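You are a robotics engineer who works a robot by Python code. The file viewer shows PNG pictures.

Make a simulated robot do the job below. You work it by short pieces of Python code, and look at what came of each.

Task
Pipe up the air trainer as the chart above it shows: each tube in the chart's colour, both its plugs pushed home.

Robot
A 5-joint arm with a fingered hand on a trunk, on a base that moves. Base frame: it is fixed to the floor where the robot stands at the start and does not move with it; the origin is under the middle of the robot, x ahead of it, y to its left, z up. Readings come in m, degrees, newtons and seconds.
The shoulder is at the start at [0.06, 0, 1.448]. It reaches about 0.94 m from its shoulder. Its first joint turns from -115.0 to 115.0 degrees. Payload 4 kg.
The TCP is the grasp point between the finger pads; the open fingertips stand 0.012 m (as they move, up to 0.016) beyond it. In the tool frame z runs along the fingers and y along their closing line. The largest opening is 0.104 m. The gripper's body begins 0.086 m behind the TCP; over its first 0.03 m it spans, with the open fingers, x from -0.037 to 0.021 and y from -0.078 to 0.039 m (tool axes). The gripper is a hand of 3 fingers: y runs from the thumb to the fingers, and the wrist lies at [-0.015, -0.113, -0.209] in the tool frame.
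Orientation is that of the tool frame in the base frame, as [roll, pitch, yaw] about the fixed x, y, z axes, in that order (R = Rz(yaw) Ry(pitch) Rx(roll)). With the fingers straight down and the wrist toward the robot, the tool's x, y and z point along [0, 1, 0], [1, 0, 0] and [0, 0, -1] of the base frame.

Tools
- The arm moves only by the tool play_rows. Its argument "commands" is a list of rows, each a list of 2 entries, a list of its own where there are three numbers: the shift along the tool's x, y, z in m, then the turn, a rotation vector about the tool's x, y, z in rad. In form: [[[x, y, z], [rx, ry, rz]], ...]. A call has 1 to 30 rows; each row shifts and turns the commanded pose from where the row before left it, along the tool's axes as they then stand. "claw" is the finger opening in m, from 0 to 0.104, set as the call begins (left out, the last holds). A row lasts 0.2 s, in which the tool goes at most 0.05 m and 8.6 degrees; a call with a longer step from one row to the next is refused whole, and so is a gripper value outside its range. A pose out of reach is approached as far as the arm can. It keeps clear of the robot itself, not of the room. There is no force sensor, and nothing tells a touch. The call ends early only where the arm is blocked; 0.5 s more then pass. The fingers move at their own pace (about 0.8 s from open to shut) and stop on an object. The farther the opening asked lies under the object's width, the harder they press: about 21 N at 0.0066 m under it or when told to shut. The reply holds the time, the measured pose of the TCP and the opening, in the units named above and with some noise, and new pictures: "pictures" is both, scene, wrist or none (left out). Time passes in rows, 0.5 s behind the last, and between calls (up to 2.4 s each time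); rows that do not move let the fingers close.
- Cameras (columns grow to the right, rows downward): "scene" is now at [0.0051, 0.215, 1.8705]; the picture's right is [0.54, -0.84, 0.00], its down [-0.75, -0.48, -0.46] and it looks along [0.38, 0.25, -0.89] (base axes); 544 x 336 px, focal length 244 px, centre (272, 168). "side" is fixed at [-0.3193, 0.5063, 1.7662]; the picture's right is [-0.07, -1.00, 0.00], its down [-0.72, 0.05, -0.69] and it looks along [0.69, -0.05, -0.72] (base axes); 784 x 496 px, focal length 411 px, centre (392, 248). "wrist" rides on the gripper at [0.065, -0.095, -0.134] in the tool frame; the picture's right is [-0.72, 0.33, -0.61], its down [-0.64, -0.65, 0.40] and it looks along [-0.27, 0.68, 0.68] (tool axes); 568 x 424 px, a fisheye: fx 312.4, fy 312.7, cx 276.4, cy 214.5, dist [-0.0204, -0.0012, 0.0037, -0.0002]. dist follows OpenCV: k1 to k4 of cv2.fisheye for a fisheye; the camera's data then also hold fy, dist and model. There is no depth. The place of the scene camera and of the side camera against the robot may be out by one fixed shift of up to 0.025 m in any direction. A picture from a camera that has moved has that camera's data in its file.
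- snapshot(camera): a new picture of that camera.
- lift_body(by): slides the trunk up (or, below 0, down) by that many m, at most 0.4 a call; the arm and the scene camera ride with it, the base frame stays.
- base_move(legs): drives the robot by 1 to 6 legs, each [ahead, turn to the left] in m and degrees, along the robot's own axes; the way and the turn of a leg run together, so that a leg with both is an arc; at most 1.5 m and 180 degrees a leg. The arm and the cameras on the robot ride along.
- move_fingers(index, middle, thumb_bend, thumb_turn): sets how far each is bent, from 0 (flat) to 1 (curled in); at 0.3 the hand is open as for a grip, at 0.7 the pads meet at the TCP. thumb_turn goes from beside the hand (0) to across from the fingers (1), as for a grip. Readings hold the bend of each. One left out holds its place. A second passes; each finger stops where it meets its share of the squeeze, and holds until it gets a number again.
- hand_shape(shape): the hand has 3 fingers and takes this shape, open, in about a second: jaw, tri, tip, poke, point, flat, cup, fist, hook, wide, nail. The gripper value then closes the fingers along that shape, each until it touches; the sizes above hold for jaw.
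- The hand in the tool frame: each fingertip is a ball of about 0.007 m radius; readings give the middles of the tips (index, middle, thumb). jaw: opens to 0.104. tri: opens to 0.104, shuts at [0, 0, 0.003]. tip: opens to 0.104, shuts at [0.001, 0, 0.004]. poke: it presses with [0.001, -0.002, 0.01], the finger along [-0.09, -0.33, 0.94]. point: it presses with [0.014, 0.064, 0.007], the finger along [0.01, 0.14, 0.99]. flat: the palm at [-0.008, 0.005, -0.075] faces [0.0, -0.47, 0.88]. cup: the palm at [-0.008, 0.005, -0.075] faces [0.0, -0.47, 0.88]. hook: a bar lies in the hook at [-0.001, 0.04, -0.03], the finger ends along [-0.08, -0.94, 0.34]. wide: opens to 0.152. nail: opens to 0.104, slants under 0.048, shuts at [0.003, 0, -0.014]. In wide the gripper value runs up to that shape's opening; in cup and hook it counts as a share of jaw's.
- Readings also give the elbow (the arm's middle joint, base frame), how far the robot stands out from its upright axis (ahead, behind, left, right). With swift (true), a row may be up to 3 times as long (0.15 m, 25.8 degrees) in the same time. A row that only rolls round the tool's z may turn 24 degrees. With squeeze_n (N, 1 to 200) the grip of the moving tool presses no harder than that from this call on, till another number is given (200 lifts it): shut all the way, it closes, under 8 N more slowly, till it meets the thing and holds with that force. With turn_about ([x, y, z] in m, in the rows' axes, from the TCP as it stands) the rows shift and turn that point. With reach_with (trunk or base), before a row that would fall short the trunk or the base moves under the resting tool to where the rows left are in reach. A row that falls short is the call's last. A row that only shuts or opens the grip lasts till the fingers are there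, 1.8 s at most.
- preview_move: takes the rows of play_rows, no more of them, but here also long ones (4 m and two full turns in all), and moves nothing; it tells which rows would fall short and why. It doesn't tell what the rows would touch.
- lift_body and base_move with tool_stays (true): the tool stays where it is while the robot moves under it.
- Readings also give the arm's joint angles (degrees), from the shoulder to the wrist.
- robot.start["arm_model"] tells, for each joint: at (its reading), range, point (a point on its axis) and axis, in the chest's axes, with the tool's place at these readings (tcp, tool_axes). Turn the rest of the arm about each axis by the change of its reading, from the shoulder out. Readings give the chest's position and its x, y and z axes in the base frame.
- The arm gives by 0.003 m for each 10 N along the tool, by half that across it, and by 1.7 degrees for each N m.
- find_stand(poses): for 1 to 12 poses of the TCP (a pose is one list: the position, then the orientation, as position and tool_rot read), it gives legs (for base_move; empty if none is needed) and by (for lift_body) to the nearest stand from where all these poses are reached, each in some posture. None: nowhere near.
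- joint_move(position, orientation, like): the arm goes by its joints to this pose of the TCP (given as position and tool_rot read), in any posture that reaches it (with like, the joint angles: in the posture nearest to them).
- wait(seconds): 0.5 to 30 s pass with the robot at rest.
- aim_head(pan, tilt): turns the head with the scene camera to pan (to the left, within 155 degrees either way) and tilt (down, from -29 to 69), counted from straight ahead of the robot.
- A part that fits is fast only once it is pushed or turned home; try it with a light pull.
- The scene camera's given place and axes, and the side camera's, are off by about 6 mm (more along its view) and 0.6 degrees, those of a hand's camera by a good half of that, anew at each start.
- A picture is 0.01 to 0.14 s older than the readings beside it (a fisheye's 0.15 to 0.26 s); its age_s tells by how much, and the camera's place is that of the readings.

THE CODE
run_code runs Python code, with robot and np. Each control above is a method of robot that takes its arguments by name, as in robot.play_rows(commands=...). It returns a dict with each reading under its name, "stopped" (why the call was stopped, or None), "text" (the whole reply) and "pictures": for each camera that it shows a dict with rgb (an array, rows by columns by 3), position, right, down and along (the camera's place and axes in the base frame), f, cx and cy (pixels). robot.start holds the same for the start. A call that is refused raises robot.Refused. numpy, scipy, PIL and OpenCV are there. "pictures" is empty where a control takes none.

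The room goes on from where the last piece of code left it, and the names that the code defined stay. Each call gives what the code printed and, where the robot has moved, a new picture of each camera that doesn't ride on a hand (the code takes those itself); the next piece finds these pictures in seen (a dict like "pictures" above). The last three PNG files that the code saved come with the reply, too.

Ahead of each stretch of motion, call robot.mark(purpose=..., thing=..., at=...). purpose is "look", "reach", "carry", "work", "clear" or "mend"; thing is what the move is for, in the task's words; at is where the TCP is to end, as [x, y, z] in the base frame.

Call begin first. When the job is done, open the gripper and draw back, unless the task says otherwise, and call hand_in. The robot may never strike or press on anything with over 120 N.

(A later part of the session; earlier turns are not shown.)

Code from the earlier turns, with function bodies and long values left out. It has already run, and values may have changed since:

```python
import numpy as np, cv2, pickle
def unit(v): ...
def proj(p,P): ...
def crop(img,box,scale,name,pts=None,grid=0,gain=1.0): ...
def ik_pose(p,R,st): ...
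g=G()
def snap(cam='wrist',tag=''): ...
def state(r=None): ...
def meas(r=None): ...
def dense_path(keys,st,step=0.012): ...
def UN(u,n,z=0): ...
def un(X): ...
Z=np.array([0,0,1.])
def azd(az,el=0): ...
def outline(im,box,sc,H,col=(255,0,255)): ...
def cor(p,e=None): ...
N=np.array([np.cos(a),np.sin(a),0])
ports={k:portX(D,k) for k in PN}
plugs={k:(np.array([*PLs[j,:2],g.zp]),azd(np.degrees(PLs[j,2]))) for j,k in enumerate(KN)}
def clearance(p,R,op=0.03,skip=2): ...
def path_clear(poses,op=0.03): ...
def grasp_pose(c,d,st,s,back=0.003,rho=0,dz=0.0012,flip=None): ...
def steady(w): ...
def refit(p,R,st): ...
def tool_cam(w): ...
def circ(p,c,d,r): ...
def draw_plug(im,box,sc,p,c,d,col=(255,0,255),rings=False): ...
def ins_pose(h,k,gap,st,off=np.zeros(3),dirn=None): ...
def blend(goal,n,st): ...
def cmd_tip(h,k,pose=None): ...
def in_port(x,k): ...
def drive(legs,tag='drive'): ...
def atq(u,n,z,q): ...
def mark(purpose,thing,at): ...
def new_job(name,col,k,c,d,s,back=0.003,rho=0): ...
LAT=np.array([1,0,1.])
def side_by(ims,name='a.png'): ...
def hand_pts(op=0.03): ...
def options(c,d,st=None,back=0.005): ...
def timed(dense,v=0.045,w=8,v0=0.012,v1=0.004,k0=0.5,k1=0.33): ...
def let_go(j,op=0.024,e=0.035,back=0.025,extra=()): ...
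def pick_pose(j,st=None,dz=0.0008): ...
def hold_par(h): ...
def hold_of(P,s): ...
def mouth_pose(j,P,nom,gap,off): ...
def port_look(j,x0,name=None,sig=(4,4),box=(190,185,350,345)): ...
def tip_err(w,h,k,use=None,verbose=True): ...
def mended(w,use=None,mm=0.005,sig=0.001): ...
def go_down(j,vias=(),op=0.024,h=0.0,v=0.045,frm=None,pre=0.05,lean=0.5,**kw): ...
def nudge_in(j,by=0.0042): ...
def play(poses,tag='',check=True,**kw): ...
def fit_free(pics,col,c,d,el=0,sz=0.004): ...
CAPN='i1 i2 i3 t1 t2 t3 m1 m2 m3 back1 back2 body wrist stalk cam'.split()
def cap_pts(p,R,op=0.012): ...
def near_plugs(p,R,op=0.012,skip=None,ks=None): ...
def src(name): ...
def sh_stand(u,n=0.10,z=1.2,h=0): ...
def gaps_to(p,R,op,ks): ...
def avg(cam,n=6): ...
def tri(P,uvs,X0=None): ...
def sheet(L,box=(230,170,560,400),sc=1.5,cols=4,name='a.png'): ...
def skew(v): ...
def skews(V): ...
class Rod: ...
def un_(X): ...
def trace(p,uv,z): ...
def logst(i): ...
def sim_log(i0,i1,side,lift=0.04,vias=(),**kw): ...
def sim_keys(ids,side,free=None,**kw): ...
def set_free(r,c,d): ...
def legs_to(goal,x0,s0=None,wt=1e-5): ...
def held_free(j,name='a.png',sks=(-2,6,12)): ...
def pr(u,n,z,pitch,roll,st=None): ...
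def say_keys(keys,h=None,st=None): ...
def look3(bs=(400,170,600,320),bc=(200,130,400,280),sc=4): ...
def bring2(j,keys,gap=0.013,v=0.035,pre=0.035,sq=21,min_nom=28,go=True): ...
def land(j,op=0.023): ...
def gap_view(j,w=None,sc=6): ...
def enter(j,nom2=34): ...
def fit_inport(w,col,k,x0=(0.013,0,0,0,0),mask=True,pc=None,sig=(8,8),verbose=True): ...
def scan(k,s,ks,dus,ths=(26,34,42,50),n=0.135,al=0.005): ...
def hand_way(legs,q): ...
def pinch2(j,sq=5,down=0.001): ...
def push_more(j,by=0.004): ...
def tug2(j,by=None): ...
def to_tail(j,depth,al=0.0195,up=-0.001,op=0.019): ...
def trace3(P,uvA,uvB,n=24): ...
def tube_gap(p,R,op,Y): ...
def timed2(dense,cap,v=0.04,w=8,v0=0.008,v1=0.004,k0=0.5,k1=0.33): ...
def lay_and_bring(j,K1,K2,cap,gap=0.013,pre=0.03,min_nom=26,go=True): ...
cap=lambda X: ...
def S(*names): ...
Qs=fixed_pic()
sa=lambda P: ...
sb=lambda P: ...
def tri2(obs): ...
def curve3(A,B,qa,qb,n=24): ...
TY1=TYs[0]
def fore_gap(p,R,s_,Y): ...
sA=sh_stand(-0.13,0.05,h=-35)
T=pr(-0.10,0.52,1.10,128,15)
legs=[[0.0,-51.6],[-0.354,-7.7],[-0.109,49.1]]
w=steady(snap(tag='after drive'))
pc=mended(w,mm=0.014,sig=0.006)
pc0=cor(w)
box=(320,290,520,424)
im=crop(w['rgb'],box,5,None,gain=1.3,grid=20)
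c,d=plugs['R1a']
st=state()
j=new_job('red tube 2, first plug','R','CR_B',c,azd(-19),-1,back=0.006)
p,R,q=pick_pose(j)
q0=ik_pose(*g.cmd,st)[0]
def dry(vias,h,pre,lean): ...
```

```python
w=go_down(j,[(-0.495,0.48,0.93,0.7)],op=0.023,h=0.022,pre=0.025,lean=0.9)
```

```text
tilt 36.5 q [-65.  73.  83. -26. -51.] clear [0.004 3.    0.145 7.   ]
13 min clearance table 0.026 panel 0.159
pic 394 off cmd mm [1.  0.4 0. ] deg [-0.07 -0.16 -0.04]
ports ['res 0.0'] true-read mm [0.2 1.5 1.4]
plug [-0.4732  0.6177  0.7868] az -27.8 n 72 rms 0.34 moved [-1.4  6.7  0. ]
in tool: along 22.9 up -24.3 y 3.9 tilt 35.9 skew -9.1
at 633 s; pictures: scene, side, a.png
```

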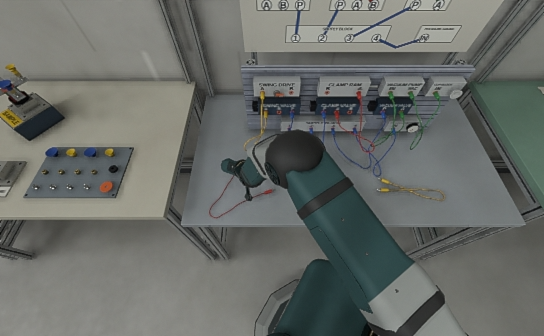

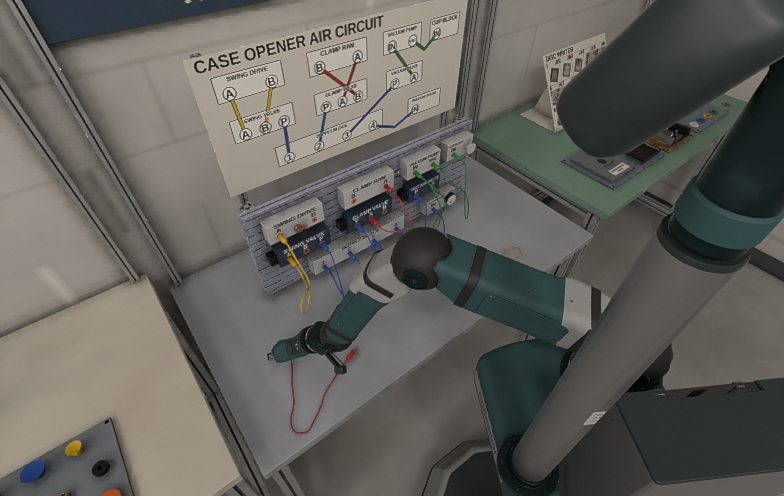

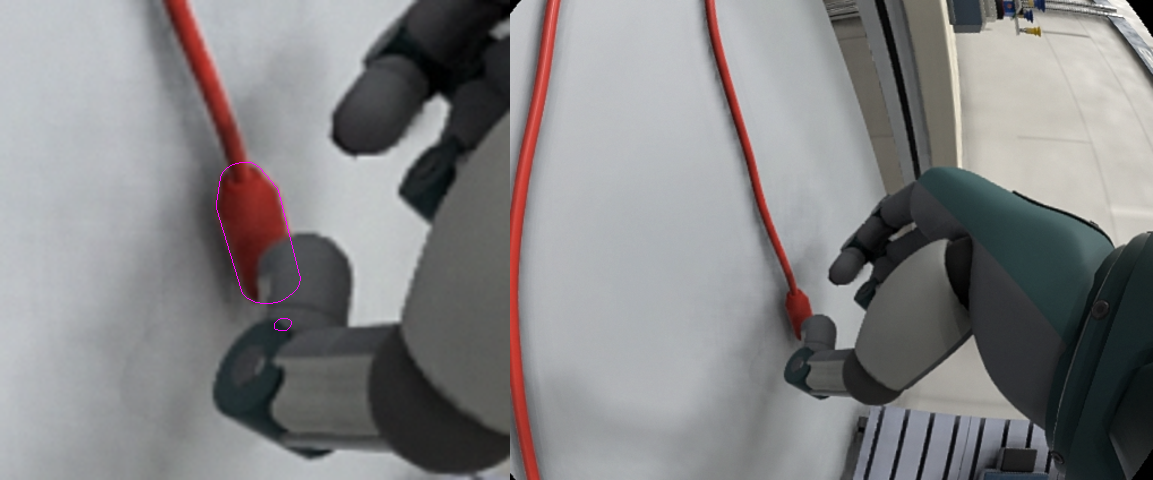

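```python
cf,df=fit_free([Qs,pc,j.pc],'R',(j.fit[0]+c)/2,j.fit[1],sz=0.003)
cf2,df2=fit_free([Qs,j.pc],'R',(j.fit[0]+c)/2,j.fit[1],sz=0.003)
ims=[]
for P_,r_ in ((Qs,14),(pc,22),(j.pc,45)):
    uv=proj(P_,cf); box=(int(uv[0])-r_,int(uv[1])-r_,int(uv[0])+r_,int(uv[1])+r_); sc=400/(2*r_); im=crop(P_['rgb'],box,sc,None,gain=1.4); draw_plug(im,box,sc,P_,cf,df); ims.append(im.resize((400,400)))
side_by(ims); print(un(j.pc['position']))
```

```text
free fit [-0.472   0.6133  0.7891] az -25.1 el -1.4 [31, 35, 72] rms 0.40 sd [0.4 0.3 0.2 1.4 1.1]
free fit [-0.4715  0.6107  0.7903] az -22.5 el -3.0 [31, 72] rms 0.26 sd [0.4 0.4 0.3 1.6 1.2]
[-0.4253  0.4451  0.8709]
at 633 s; pictures: a.png
```

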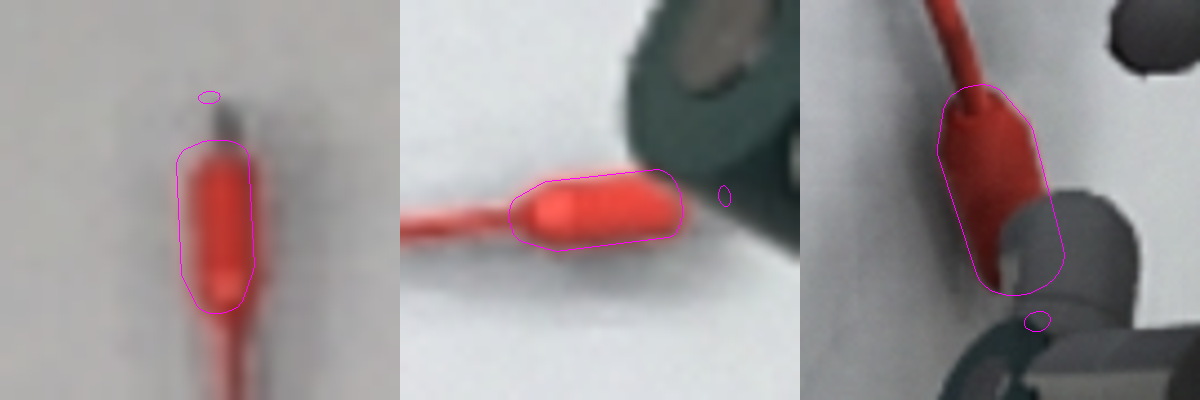

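```python
j.c=UN(-0.4727,0.6135,g.zp); j.d=azd(-19.5)
w=land(j)
```

```text
tilt 35.8 [-65.  73.  82. -25. -50.]
pic 395 off cmd mm [1.5 0.5 1.5] deg [ 0.06 -0.05 -0.08]
ports ['res 0.0'] true-read mm [0.2 1.5 1.4]
plug [-0.473   0.6172  0.7868] az -25.7 n 96 rms 0.54 moved [-0.3  3.7  0. ]
in tool: along 6.6 up -3.6 y 2.5 tilt 35.9 skew -6.2
at 634 s; pictures: scene, side, a.png
```

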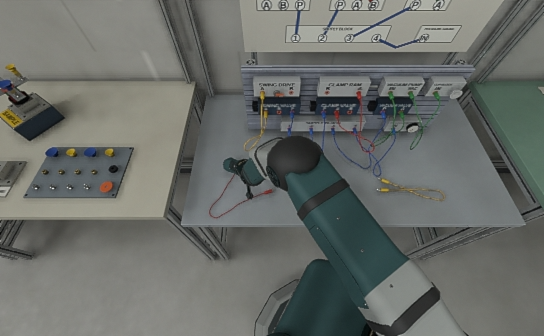

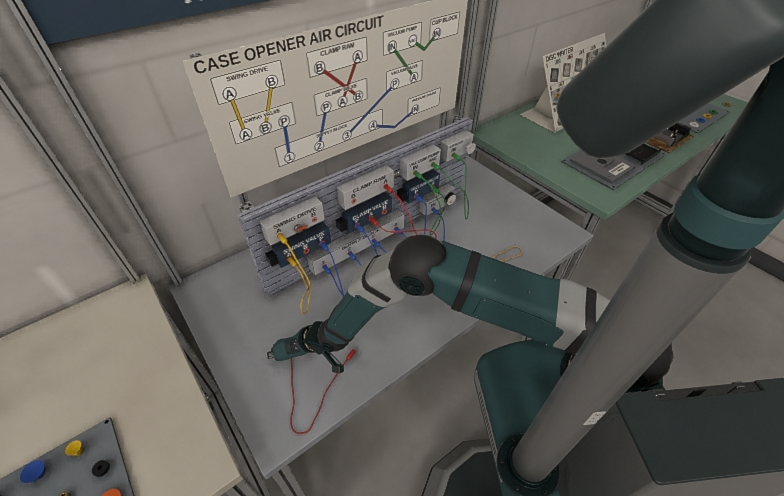

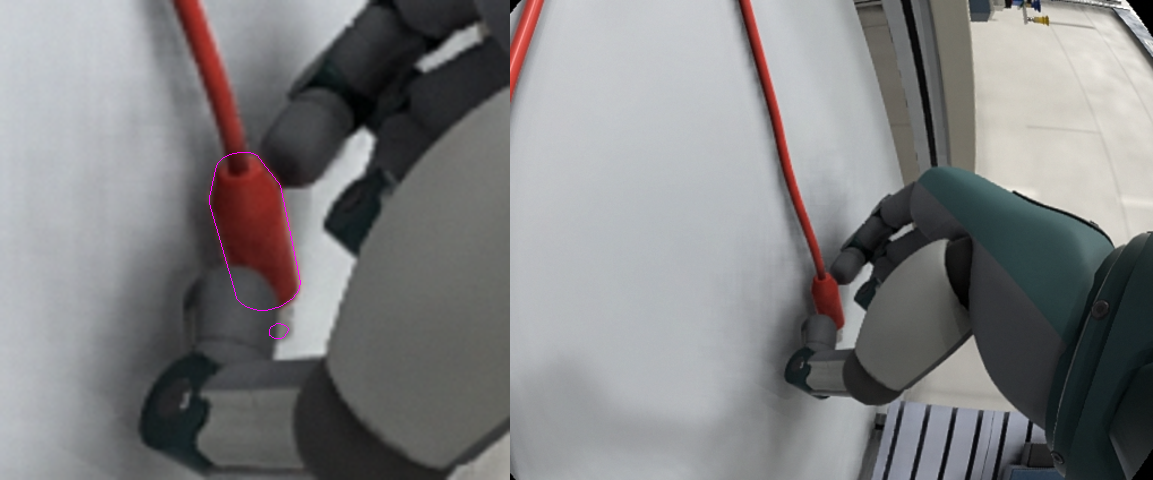

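```python
j.h=hold_of([0.0045,-0.0035,0,j.th-5,0],j.s)
def hang(p,R,h,L=0.44,lam=0.06):
    d=R@h[1]; x=p+R@h[0]-0.0165*d; t=-d; P=[x]
    for i in range(int(L/0.01)): t=unit(t+0.01/lam*(-Z-t*(-Z@t))); x=x+0.01*t; P.append(x)
    return np.array(P)
K1=[pr(-0.481,0.582,0.825,131,-51),pr(-0.49,0.50,0.92,127,-57),pr(-0.46,0.485,1.12,116,-92),pr(-0.40,0.50,1.275,110,-115),pr(-0.275,0.515,1.262,110,-118)]
K2=[pr(-0.19,0.525,1.18,118,-118),pr(-0.085,0.545,1.075,136,-114)]
cap=lambda x:0.03 if x[2]>1.18 else 0.04
poses=lay_and_bring(j,K1,K2,cap,min_nom=28,go=False)
for P_ in poses[::3]:
    H=hang(*P_,j.h); H=H[H[:,2]>0.78]; print(np.round(un(P_[0]),3),'Y1',tube_gap(*P_,0.012,TY1),'| own',tube_gap(*P_,0.012,H[2:]) if len(H)>4 else '','end',np.round(un(H[-1]),2))
```

```text
22 18 min clearance table 0.012 panel 0.031
   [-0.481  0.582  0.825] q [-67.  64.  93. -25. -51.] az -16 el 5
   [-0.49  0.5   0.92] q [-73.  46. 115. -34. -57.] az -7 el 11
   [-0.46   0.485  1.12 ] q [-73.  16. 131. -31. -92.] az 20 el 37
   [-0.4    0.5    1.275] q [ -67.   -4.  132.  -17. -115.] az 42 el 46
   [-0.275  0.515  1.262] q [ -54.   -9.  139.  -20. -118.] az 33 el 45
   [-0.19   0.525  1.18 ] q [ -45.   -1.  142.  -23. -118.] az 22 el 37
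   [-0.085  0.545  1.075] q [ -32.   14.  133.  -11. -114.] az 4 el 20
   [-0.143  0.729  1.021] q [ -37.   49.   74.   34. -104.] az -0 el 0
[] []
[-0.473  0.612  0.785] Y1 wrist 24 at [-0.42  0.57  0.96] | own  end [-0.49  0.57  0.78]
[-0.483  0.563  0.847] Y1 body 43 at [-0.43  0.57  0.97] | own t1 23 at [-0.49  0.52  0.85] end [-0.5   0.48  0.78]
[-0.484  0.505  0.944] Y1 t2 75 at [-0.43  0.57  0.97] | own t1 24 at [-0.49  0.46  0.94] end [-0.49  0.42  0.79]
[-0.469  0.49   1.058] Y1 t1 119 at [-0.43  0.57  0.98] | own i1 23 at [-0.46  0.45  1.04] end [-0.46  0.41  0.79]
[-0.441  0.49   1.168] Y1 i1 197 at [-0.42  0.58  0.99] | own i1 23 at [-0.43  0.46  1.14] end [-0.42  0.43  0.79]
[-0.401  0.498  1.246] Y1 i3 250 at [-0.42  0.58  0.99] | own i1 23 at [-0.39  0.47  1.22] end [-0.37  0.45  0.8 ]
[-0.323  0.509  1.267] Y1 i3 265 at [-0.42  0.58  0.99] | own i1 23 at [-0.31  0.48  1.24] end [-0.29  0.46  0.82]
[-0.275  0.515  1.262] Y1 i3 270 at [-0.42  0.58  0.99] | own i1 23 at [-0.26  0.49  1.23] end [-0.25  0.46  0.82]
[-0.224  0.521  1.212] Y1 i3 251 at [-0.4   0.6   0.99] | own i1 23 at [-0.21  0.49  1.19] end [-0.2   0.46  0.78]
[-0.151  0.533  1.141] Y1 i3 244 at [-0.37  0.63  0.98] | own i1 23 at [-0.15  0.5   1.12] end [-0.14  0.46  0.79]
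[-0.104  0.577  1.069] Y1 back2 228 at [-0.37  0.63  0.98] | own i1 23 at [-0.11  0.54  1.06] end [-0.1   0.49  0.78]
[-0.13   0.664  1.034] Y1 back2 170 at [-0.37  0.67  1.  ] | own i1 23 at [-0.13  0.62  1.03] end [-0.13  0.56  0.79]
[-0.142  0.71   1.022] Y1 back2 149 at [-0.37  0.7   1.02] | own i1 23 at [-0.15  0.67  1.02] end [-0.15  0.6   0.78]
[-0.143  0.729  1.021] Y1 back2 146 at [-0.37  0.72  1.02] | own i1 23 at [-0.15  0.69  1.02] end [-0.15  0.62  0.78]
at 634 s; pictures: scene, side
```

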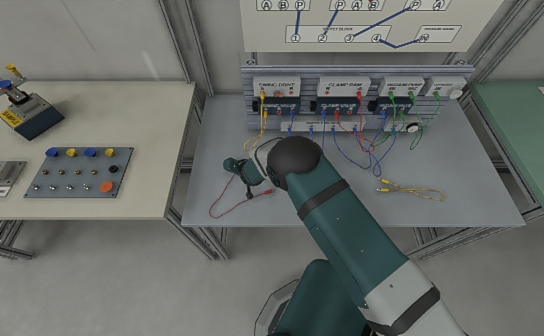

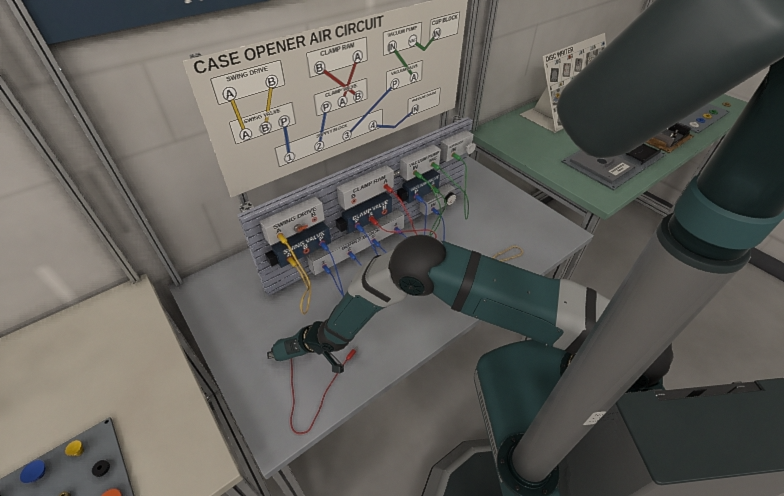

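```python
K1=[pr(-0.481,0.582,0.825,131,-51),pr(-0.49,0.51,0.92,127,-57),pr(-0.465,0.50,1.12,116,-92),pr(-0.41,0.52,1.275,110,-115),pr(-0.295,0.53,1.26,110,-118)]
K2=[pr(-0.20,0.537,1.18,118,-118),pr(-0.085,0.555,1.075,136,-114)]
pinch2(j); j.h=hold_of([0.0045,-0.0038,0,28,0],j.s)
w=lay_and_bring(j,K1,K2,cap,min_nom=28)
```

```text
closed to 0.0159 over cmd 2.3 mm
21 18 min clearance table 0.011 panel 0.030
t 644.4 tcp unz [-0.143   0.7261  1.0196] err mm (u,n,z) [ 0.2 -2.1 -1.3] rot err [ 0.11 -0.24  0.26] w 0.0034 q [ -37.1   49.5   71.4   36.9 -102.6] chest [-0.0958  0.1194  1.7421  1.199 ]
held: along 7.0 up -7.9 y -0.1 tilt 19.4 skew 0.4 n 86 rms 0.31 w 0.0034
   pic 396 tip-port mm [  1.1 -10.6   0.7] cmd [ 0.4 -9.6 -0.6] az 5.9 el 6.7 ['CV_B 0.98', 'res 0.1'] true-read [1.1 1.1 1.3]
at 645 s; pictures: scene, side, a.png
```

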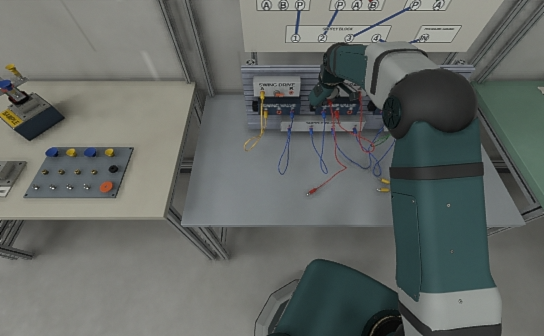

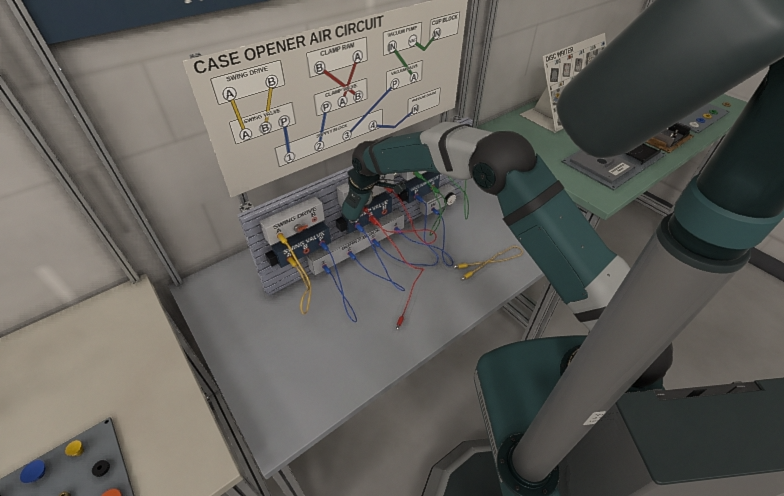

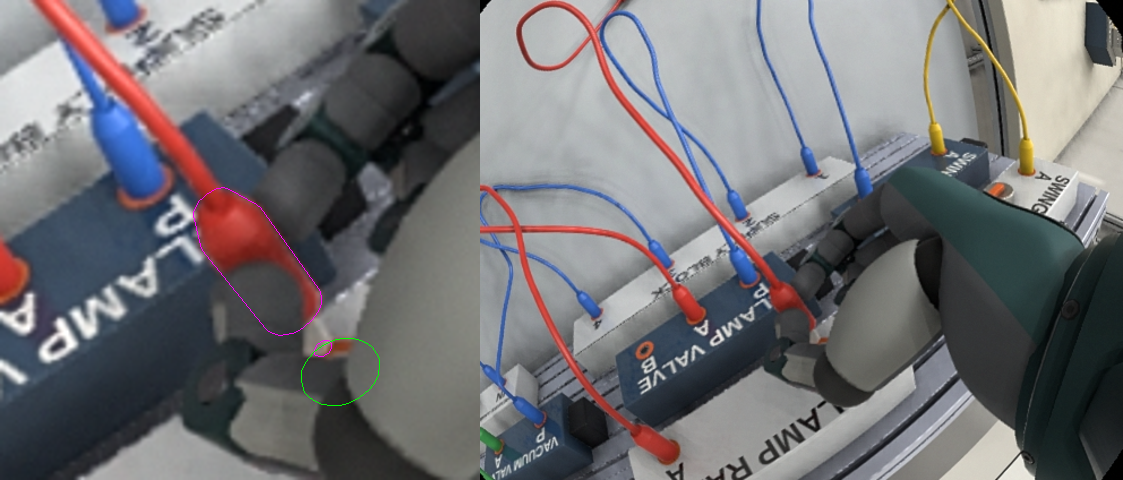

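```python
h2=held_free(j,sks=(-4,0,4)); print(g.last['fingertips']); w=j.w
q_=mended(w,use=['CV_B','CR_B','SD_B','SV_B']); print(q_['seen'])
box=(235,230,335,330); im=crop(w['rgb'],box,7,None,gain=1.5); im2=im.copy(); draw_plug(im,box,7,tool_cam(w),*j.h); outline(im,box,7,circ(q_,ports[j.k],N,0.00875),(0,255,0)); side_by([im,im2],'b.png')
print(tip_err(w,h2,j.k),tip_err(w,j.h,j.k))
```

```text
held: along 5.9 up -6.6 y -1.4 tilt 21.1 skew 1.8 n 85 rms 0.24 w 0.0034
[[0.0028, 0.0085, -0.0116], [-0.008, -0.0022, -0.0576], [0.0012, -0.0135, -0.014]]
['CV_B 0.98', 'res 0.1']
   pic 397 tip-port mm [  1.5 -11.9   1.2] cmd [  0.7 -11.   -0.2] az 5.9 el 4.5 ['CV_B 0.98', 'res 0.1'] true-read [1.1 1.1 1.3]
   pic 397 tip-port mm [  1.1 -10.6   0.7] cmd [ 0.4 -9.6 -0.6] az 5.9 el 6.7 ['CV_B 0.98', 'res 0.1'] true-read [1.1 1.1 1.3]
[ 0.0015 -0.0119  0.0012] [ 0.0011 -0.0106  0.0007]
at 645 s; pictures: a.png, b.png
```

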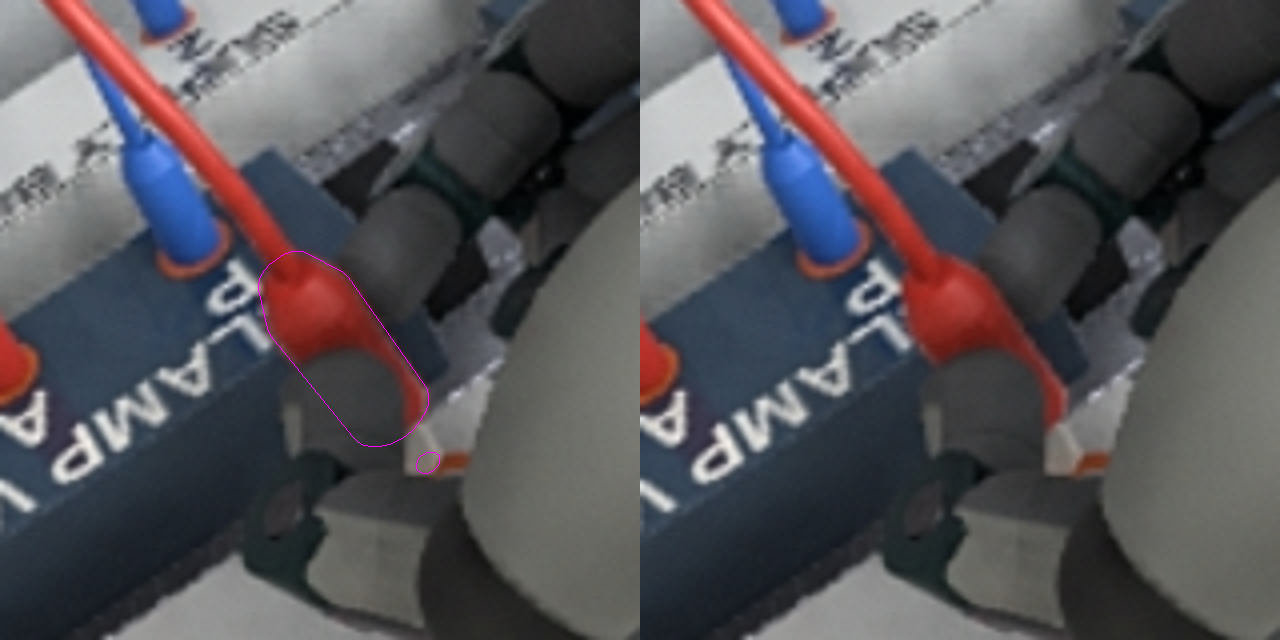

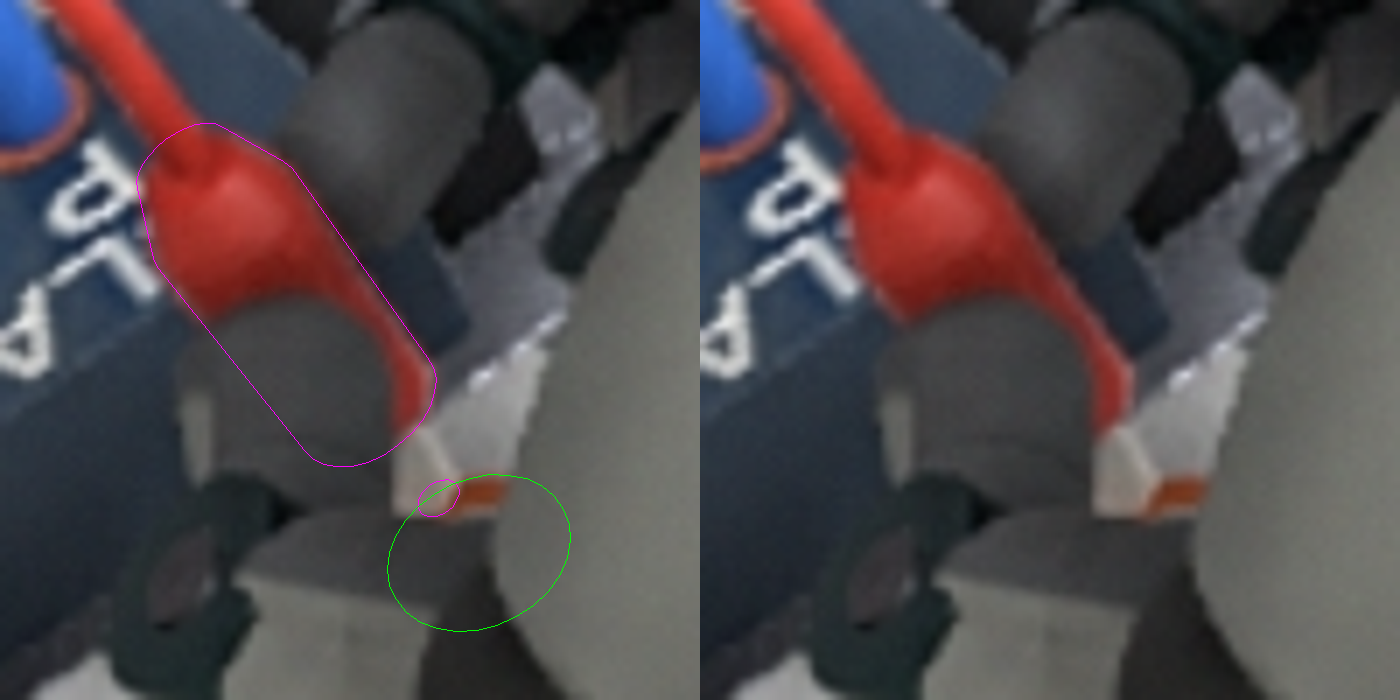

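```python
S('keep','note')
L_=[p for p in (g.pics if hasattr(g,'pics') else pics) if p['cam']=='wrist' and p['id']>=374] if True else []
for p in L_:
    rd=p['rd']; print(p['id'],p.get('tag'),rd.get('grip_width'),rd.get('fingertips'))
```

```text
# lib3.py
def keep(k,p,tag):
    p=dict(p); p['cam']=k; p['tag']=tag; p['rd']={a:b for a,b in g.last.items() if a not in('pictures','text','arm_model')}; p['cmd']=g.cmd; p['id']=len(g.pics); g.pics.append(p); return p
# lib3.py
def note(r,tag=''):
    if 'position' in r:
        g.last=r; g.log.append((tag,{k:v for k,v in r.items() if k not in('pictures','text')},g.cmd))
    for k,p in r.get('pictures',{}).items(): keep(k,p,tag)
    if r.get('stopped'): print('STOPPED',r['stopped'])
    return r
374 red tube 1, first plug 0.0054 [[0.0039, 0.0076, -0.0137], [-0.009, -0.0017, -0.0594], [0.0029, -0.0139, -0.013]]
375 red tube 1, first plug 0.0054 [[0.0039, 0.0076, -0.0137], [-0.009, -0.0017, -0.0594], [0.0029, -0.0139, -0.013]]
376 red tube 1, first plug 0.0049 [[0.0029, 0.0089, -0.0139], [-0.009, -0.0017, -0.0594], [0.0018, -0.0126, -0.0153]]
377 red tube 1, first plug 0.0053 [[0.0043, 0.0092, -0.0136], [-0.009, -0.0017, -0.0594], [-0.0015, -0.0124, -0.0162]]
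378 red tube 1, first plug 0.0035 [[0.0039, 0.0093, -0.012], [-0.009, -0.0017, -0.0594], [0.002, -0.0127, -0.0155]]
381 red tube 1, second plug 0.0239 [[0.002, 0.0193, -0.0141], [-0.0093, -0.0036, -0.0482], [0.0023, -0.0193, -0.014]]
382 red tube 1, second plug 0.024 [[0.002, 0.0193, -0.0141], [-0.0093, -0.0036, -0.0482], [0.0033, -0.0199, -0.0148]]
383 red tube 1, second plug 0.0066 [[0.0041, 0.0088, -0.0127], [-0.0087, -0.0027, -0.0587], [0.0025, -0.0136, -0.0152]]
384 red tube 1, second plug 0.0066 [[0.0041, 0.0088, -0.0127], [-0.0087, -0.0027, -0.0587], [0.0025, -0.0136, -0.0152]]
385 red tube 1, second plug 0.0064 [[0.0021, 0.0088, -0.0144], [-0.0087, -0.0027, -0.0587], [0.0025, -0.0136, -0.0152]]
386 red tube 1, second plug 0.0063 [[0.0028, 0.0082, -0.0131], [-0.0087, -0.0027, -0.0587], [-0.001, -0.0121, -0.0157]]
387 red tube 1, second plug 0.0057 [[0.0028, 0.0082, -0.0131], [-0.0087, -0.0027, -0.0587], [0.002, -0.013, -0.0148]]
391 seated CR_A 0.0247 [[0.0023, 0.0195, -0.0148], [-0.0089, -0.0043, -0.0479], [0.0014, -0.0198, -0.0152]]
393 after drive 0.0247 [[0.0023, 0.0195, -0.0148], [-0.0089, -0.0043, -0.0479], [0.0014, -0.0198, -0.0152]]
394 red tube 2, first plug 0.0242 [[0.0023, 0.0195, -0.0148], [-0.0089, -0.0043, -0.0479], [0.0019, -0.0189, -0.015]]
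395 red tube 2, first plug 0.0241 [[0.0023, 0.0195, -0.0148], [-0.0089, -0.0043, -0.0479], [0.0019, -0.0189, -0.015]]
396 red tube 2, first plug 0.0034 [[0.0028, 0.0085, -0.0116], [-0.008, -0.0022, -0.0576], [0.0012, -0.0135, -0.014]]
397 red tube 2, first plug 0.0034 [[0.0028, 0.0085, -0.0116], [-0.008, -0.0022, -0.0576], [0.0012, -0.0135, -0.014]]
at 645 s; pictures: none, as the robot has not moved
```

```python
j.h=h2; P=hold_par(j.h); j.e=tip_err(j.w,j.h,j.k)
for nom in (21,23,25,27,29,31):
    print(nom,[ (gp,)+clearance(*mouth_pose(j,P,nom,gp*1e-3,np.zeros(3)),0.006)[2:] for gp in (0,-4,-8)])
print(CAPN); S('hand_pts')
print(np.round(hand_pts(0.006)[0][:10],4),hand_pts(0.006)[1][:10])
```

```text
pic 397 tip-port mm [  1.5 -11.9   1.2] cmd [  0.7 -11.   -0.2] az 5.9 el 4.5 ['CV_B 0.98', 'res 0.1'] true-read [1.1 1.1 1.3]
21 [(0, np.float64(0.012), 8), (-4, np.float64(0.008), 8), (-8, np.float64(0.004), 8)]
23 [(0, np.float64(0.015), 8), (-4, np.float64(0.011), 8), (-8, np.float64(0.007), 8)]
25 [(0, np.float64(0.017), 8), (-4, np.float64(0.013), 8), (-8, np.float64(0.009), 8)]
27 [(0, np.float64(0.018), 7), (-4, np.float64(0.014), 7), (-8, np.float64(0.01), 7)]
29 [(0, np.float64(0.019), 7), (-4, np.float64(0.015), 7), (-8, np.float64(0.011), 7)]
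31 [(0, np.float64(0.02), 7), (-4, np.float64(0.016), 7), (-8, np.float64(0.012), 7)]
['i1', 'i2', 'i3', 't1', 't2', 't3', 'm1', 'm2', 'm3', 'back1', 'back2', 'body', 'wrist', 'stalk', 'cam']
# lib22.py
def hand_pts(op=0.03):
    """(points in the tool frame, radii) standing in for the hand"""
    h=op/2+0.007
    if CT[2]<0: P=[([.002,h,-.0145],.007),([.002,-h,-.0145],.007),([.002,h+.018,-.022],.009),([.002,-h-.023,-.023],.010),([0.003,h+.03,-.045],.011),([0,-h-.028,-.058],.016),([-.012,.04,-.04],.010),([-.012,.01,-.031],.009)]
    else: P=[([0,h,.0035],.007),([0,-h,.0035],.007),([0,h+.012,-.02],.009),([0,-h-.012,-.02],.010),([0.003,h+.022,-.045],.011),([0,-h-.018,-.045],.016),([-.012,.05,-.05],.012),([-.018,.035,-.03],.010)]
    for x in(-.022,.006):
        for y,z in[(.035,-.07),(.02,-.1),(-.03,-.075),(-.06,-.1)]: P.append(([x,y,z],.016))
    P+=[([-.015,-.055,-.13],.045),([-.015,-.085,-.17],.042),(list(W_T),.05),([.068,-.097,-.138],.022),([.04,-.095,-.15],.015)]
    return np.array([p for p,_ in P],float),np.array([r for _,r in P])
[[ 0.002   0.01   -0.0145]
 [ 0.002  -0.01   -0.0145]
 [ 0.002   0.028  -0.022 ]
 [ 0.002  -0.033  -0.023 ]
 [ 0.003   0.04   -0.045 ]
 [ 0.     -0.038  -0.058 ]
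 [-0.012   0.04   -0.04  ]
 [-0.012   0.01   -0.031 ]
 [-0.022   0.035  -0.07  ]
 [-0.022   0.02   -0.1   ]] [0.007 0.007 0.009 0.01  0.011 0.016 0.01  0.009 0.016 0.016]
at 645 s; pictures: none, as the robot has not moved
```

```python
def line_up2(j,nom,gap=0.004,gain=0.85,n=3):
    st=state(); j.off=gain*(cmd_tip(j.h,j.k)-j.e)*LAT; P=hold_par(j.h); j.nom=nom
    mark('work','push '+j.name+' into '+j.k,ins_pose(hold_of([*P[:3],34,P[4]],j.s),j.k,-0.014,st)[0])
    poses=blend(mouth_pose(j,P,j.nom,gap,j.off),n,st); print(path_clear(poses,0.012)); play(poses+[poses[-1]]*2,'near '+j.k,pictures='none')
    j.h=held_free(j,None or 'c.png',sks=(P[4],)); j.e=tip_err(j.w,j.h,j.k); w=j.w
    box=(235,230,335,330); im=crop(w['rgb'],box,7,None,gain=1.5); im2=im.copy(); draw_plug(im,box,7,tool_cam(w),*j.h); outline(im,box,7,circ(mended(w),ports[j.k],N,0.00875),(0,255,0)); side_by([im,im2],'c.png'); j.im=im
line_up2(j,23)
```

```text
min clearance table 0.228 panel 0.019
held: along 5.2 up -6.4 y -1.6 tilt 21.9 skew -1.1 n 87 rms 0.20 w 0.0034
   pic 398 tip-port mm [ 0.8 -5.1  1.7] cmd [ 0.9 -4.9 -0.4] az -1.5 el 2.8 ['SV_B 0.97', 'CV_B 0.99', 'res 0.1'] true-read [ 1.1 -0.1  0.4]
at 646 s; pictures: scene, side, c.png
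```

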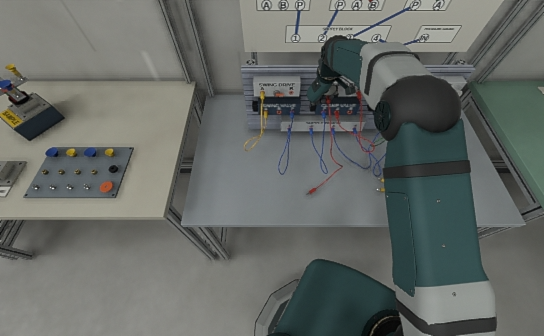

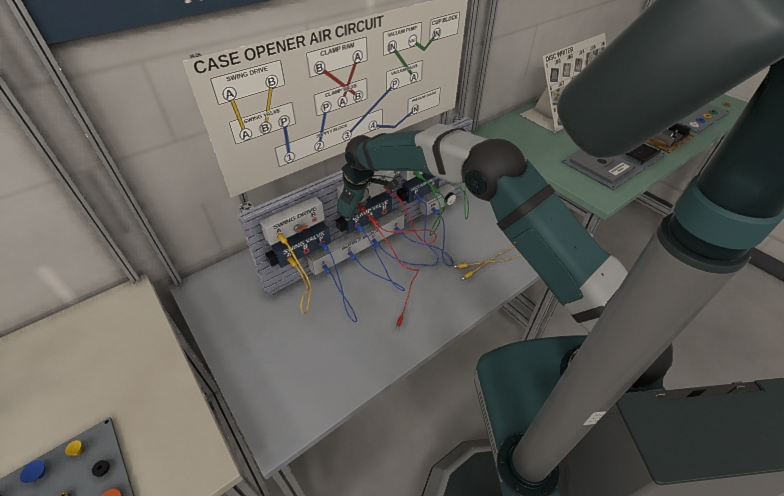

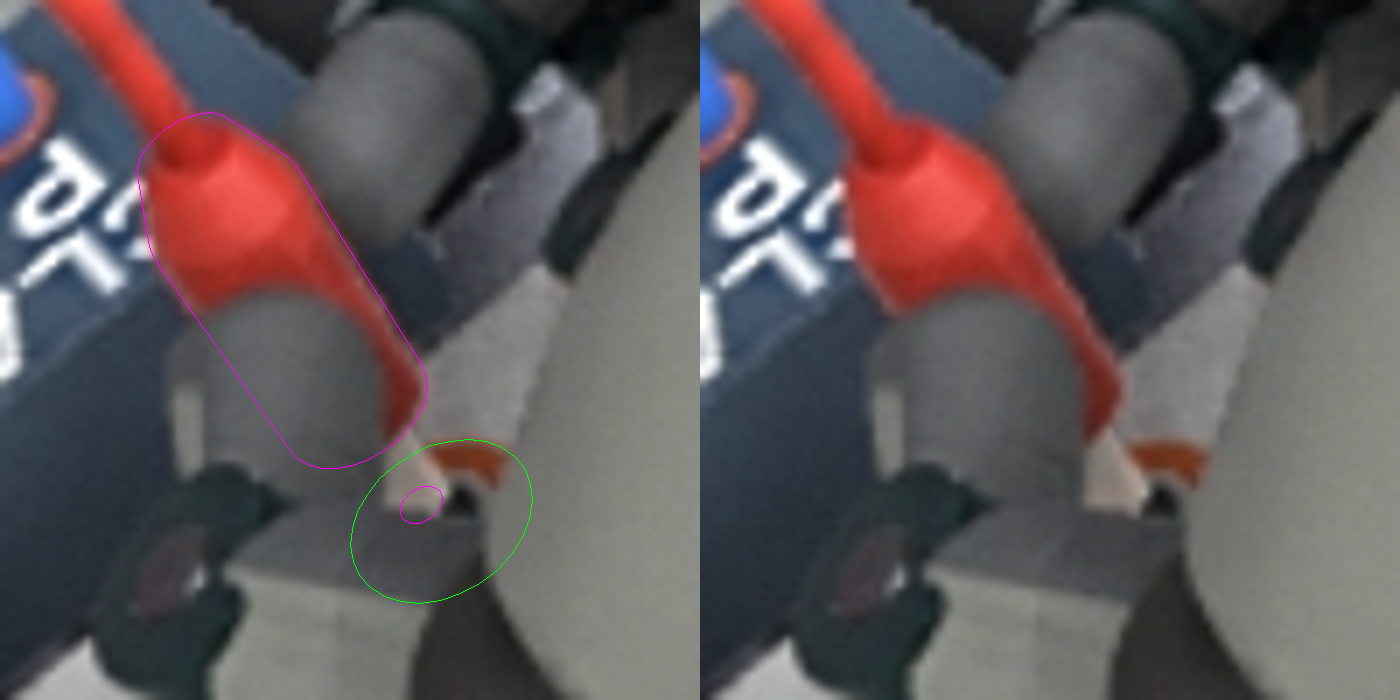

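```python
def enter2(j,depth=0.005,gaps=(0.003,0.0012,-0.0006,-0.0022,-0.0036)):
    P=hold_par(j.h); print('off',np.round(1e3*j.off,1)); poses=[mouth_pose(j,P,j.nom,gp,j.off) for gp in list(gaps)+[-depth]]
    print(path_clear(poses,0.012)); play(poses+[poses[-1]]*2,'enter '+j.k,pictures='none')
    return port_look(j,(depth,0,0,0,0),sig=(8,8))
def zoom2(j,box=(235,230,335,330),name='c.png'):
    w=j.w; im=crop(w['rgb'],box,7,None,gain=1.5); im2=im.copy(); draw_plug(im,box,7,j.pc,*in_port(j.xi,j.k)); outline(im,box,7,circ(j.pc,ports[j.k],N,0.00875),(0,255,0)); side_by([im,im2],name)
j.e=np.array([0.00065,-0.0046,0.0014]); j.off=(cmd_tip(j.h,j.k)-j.e)*LAT; j.nom=22.5
w=enter2(j); print(g.last['grip_width']); zoom2(j)
```

```text
off [ 0.2 -0.  -1.8]
min clearance table 0.228 panel 0.010
pic 399 CR_B depth 4.1 mm az 1.9 el 0.2 off [ 0.  -0.5] n 83 rms 0.19 sd [0.8 0.3 1.6]
    ['SV_B 0.97', 'CV_B 0.98', 'res 0.1'] in tool: along 4.4 up -6.3 y -2.0 tilt 20.9 skew 0.3
0.0034
at 648 s; pictures: scene, side, c.png
```

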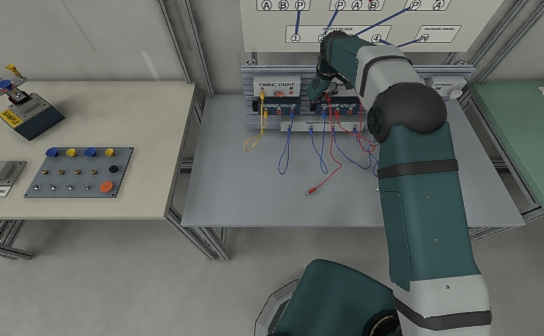

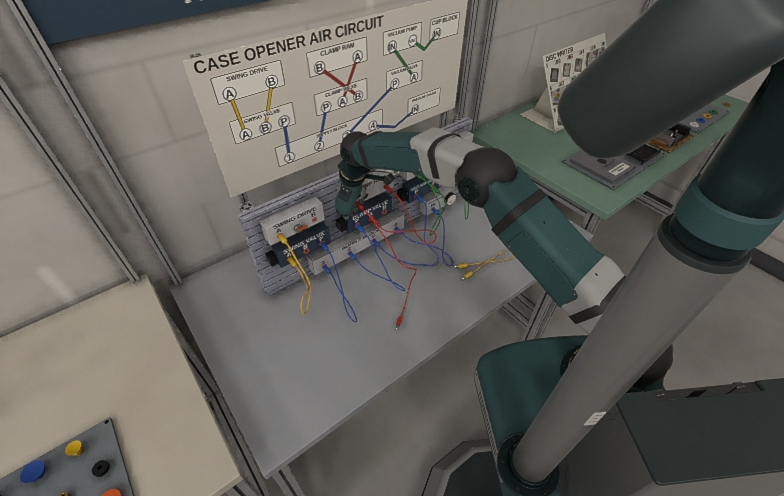

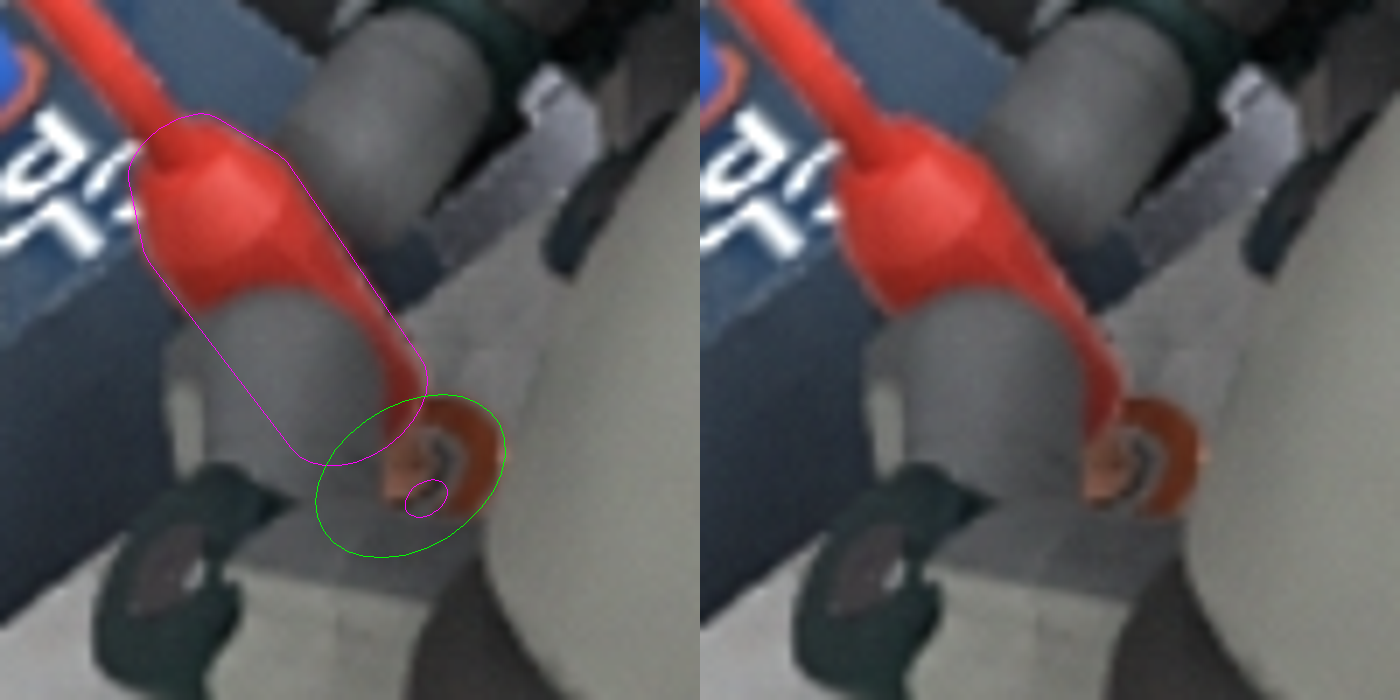

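```python
w=nudge_in(j,0.0036); print(g.last['grip_width'],'behind cmd %.1f'%(-1e3*(meas()[0]-g.cmd[0])@N)); zoom2(j)
```

```text
pic 400 CR_B depth 7.2 mm az 2.9 el 0.9 off [ 0.3 -0.1] n 90 rms 0.25 sd [0.6 0.3 1.4]
    ['SV_B 0.97', 'CV_B 0.98', 'res 0.0'] in tool: along 4.9 up -6.6 y -1.8 tilt 19.7 skew 0.7
0.0034 behind cmd 1.9
at 649 s; pictures: scene, side, c.png
```

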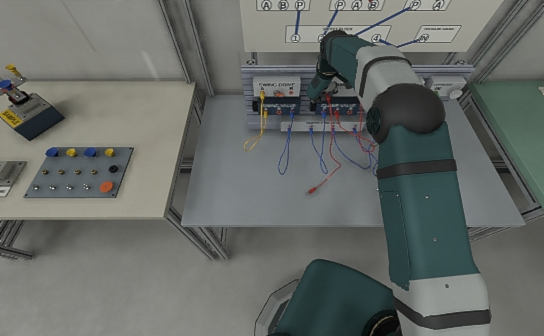

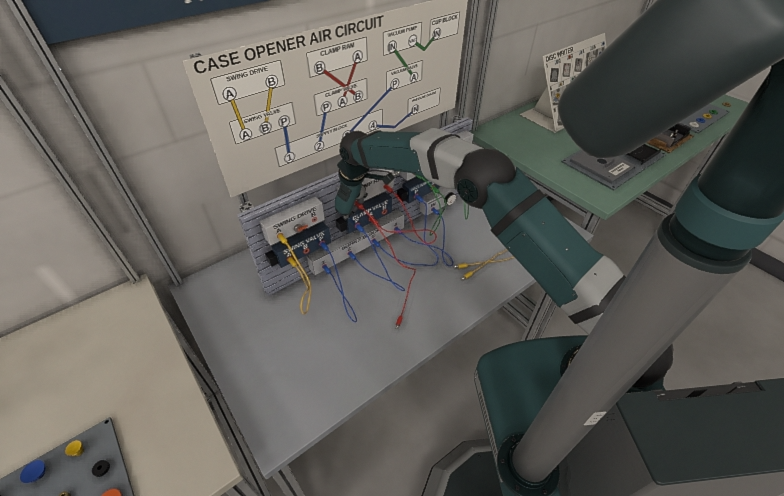

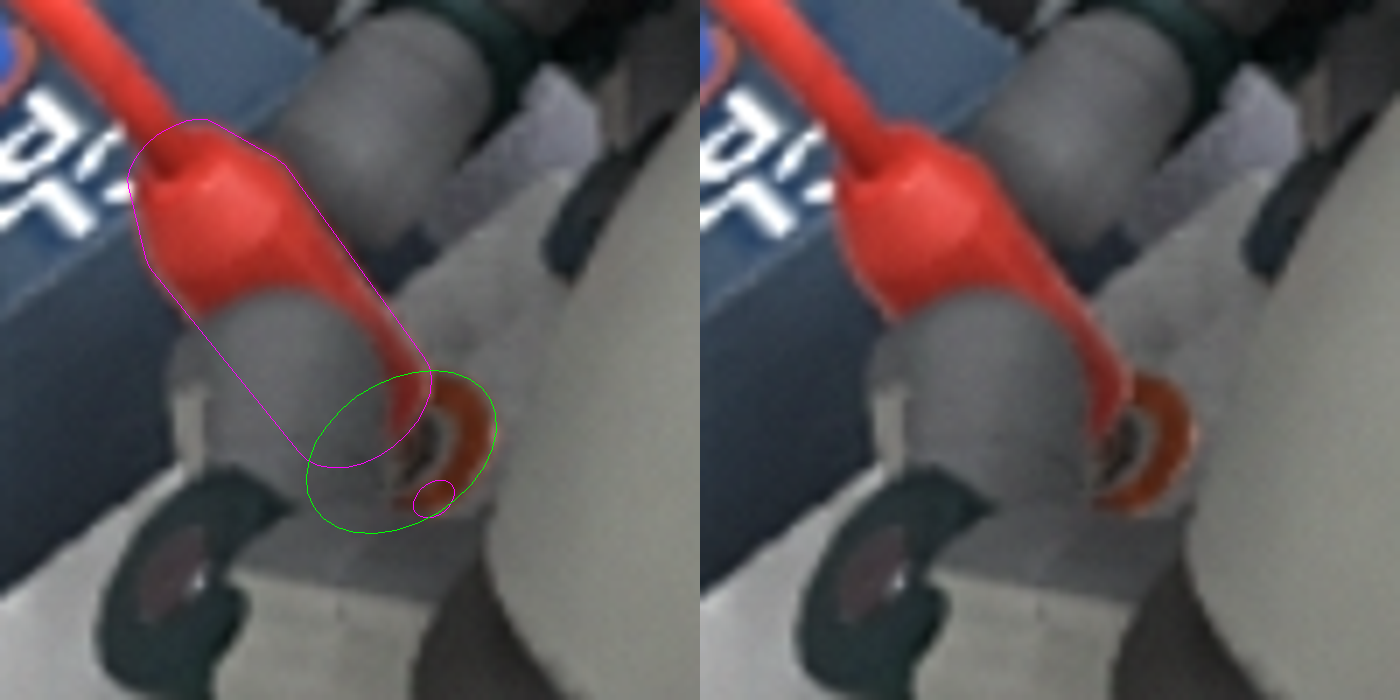

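```python
st=state()
for th in (28,31,34,37,40):
    p_,R_=ins_pose(hold_of([0.002,-0.003,0,th,-0.5],-1),j.k,-0.014,st); print(th,clearance(p_,R_,0.012)[2:],near_plugs(p_,R_,0.012,j.k))
def retake2(j,depth,P,op=0.019):
    st=state(); j.h=hold_of(P,j.s); goal=ins_pose(j.h,j.k,-depth,st,UN(*j.off)); mark('mend','take '+j.name+' anew for the push',goal[0])
    mid=blend(goal,4,st); poses=[g.cmd]*2+mid+[goal]*2; print(path_clear(poses,op))
    play(poses,'retake '+j.k,claw=op,pictures='none'); return port_look(j,(depth,0,0,0,0),'a.png',sig=(3,3))
w=retake2(j,0.0072,(0.0065,-0.0022,0,33,-0.5)); zoom2(j)
```

```text
28 (np.float64(0.0), 7) []
31 (np.float64(0.002), 7) []
34 (np.float64(0.003), 7) []
37 (np.float64(0.004), 7) []
40 (np.float64(0.005), 7) []
min clearance table 0.222 panel 0.006
pic 401 CR_B depth 6.5 mm az 3.4 el 1.1 off [0.1 0.4] n 89 rms 0.19 sd [0.8 0.3 1. ]
    ['SV_B 0.97', 'CV_B 0.99', 'res 0.1'] in tool: along 5.7 up -2.8 y -0.2 tilt 29.9 skew 1.2
at 651 s; pictures: scene, side, a.png, c.png
```

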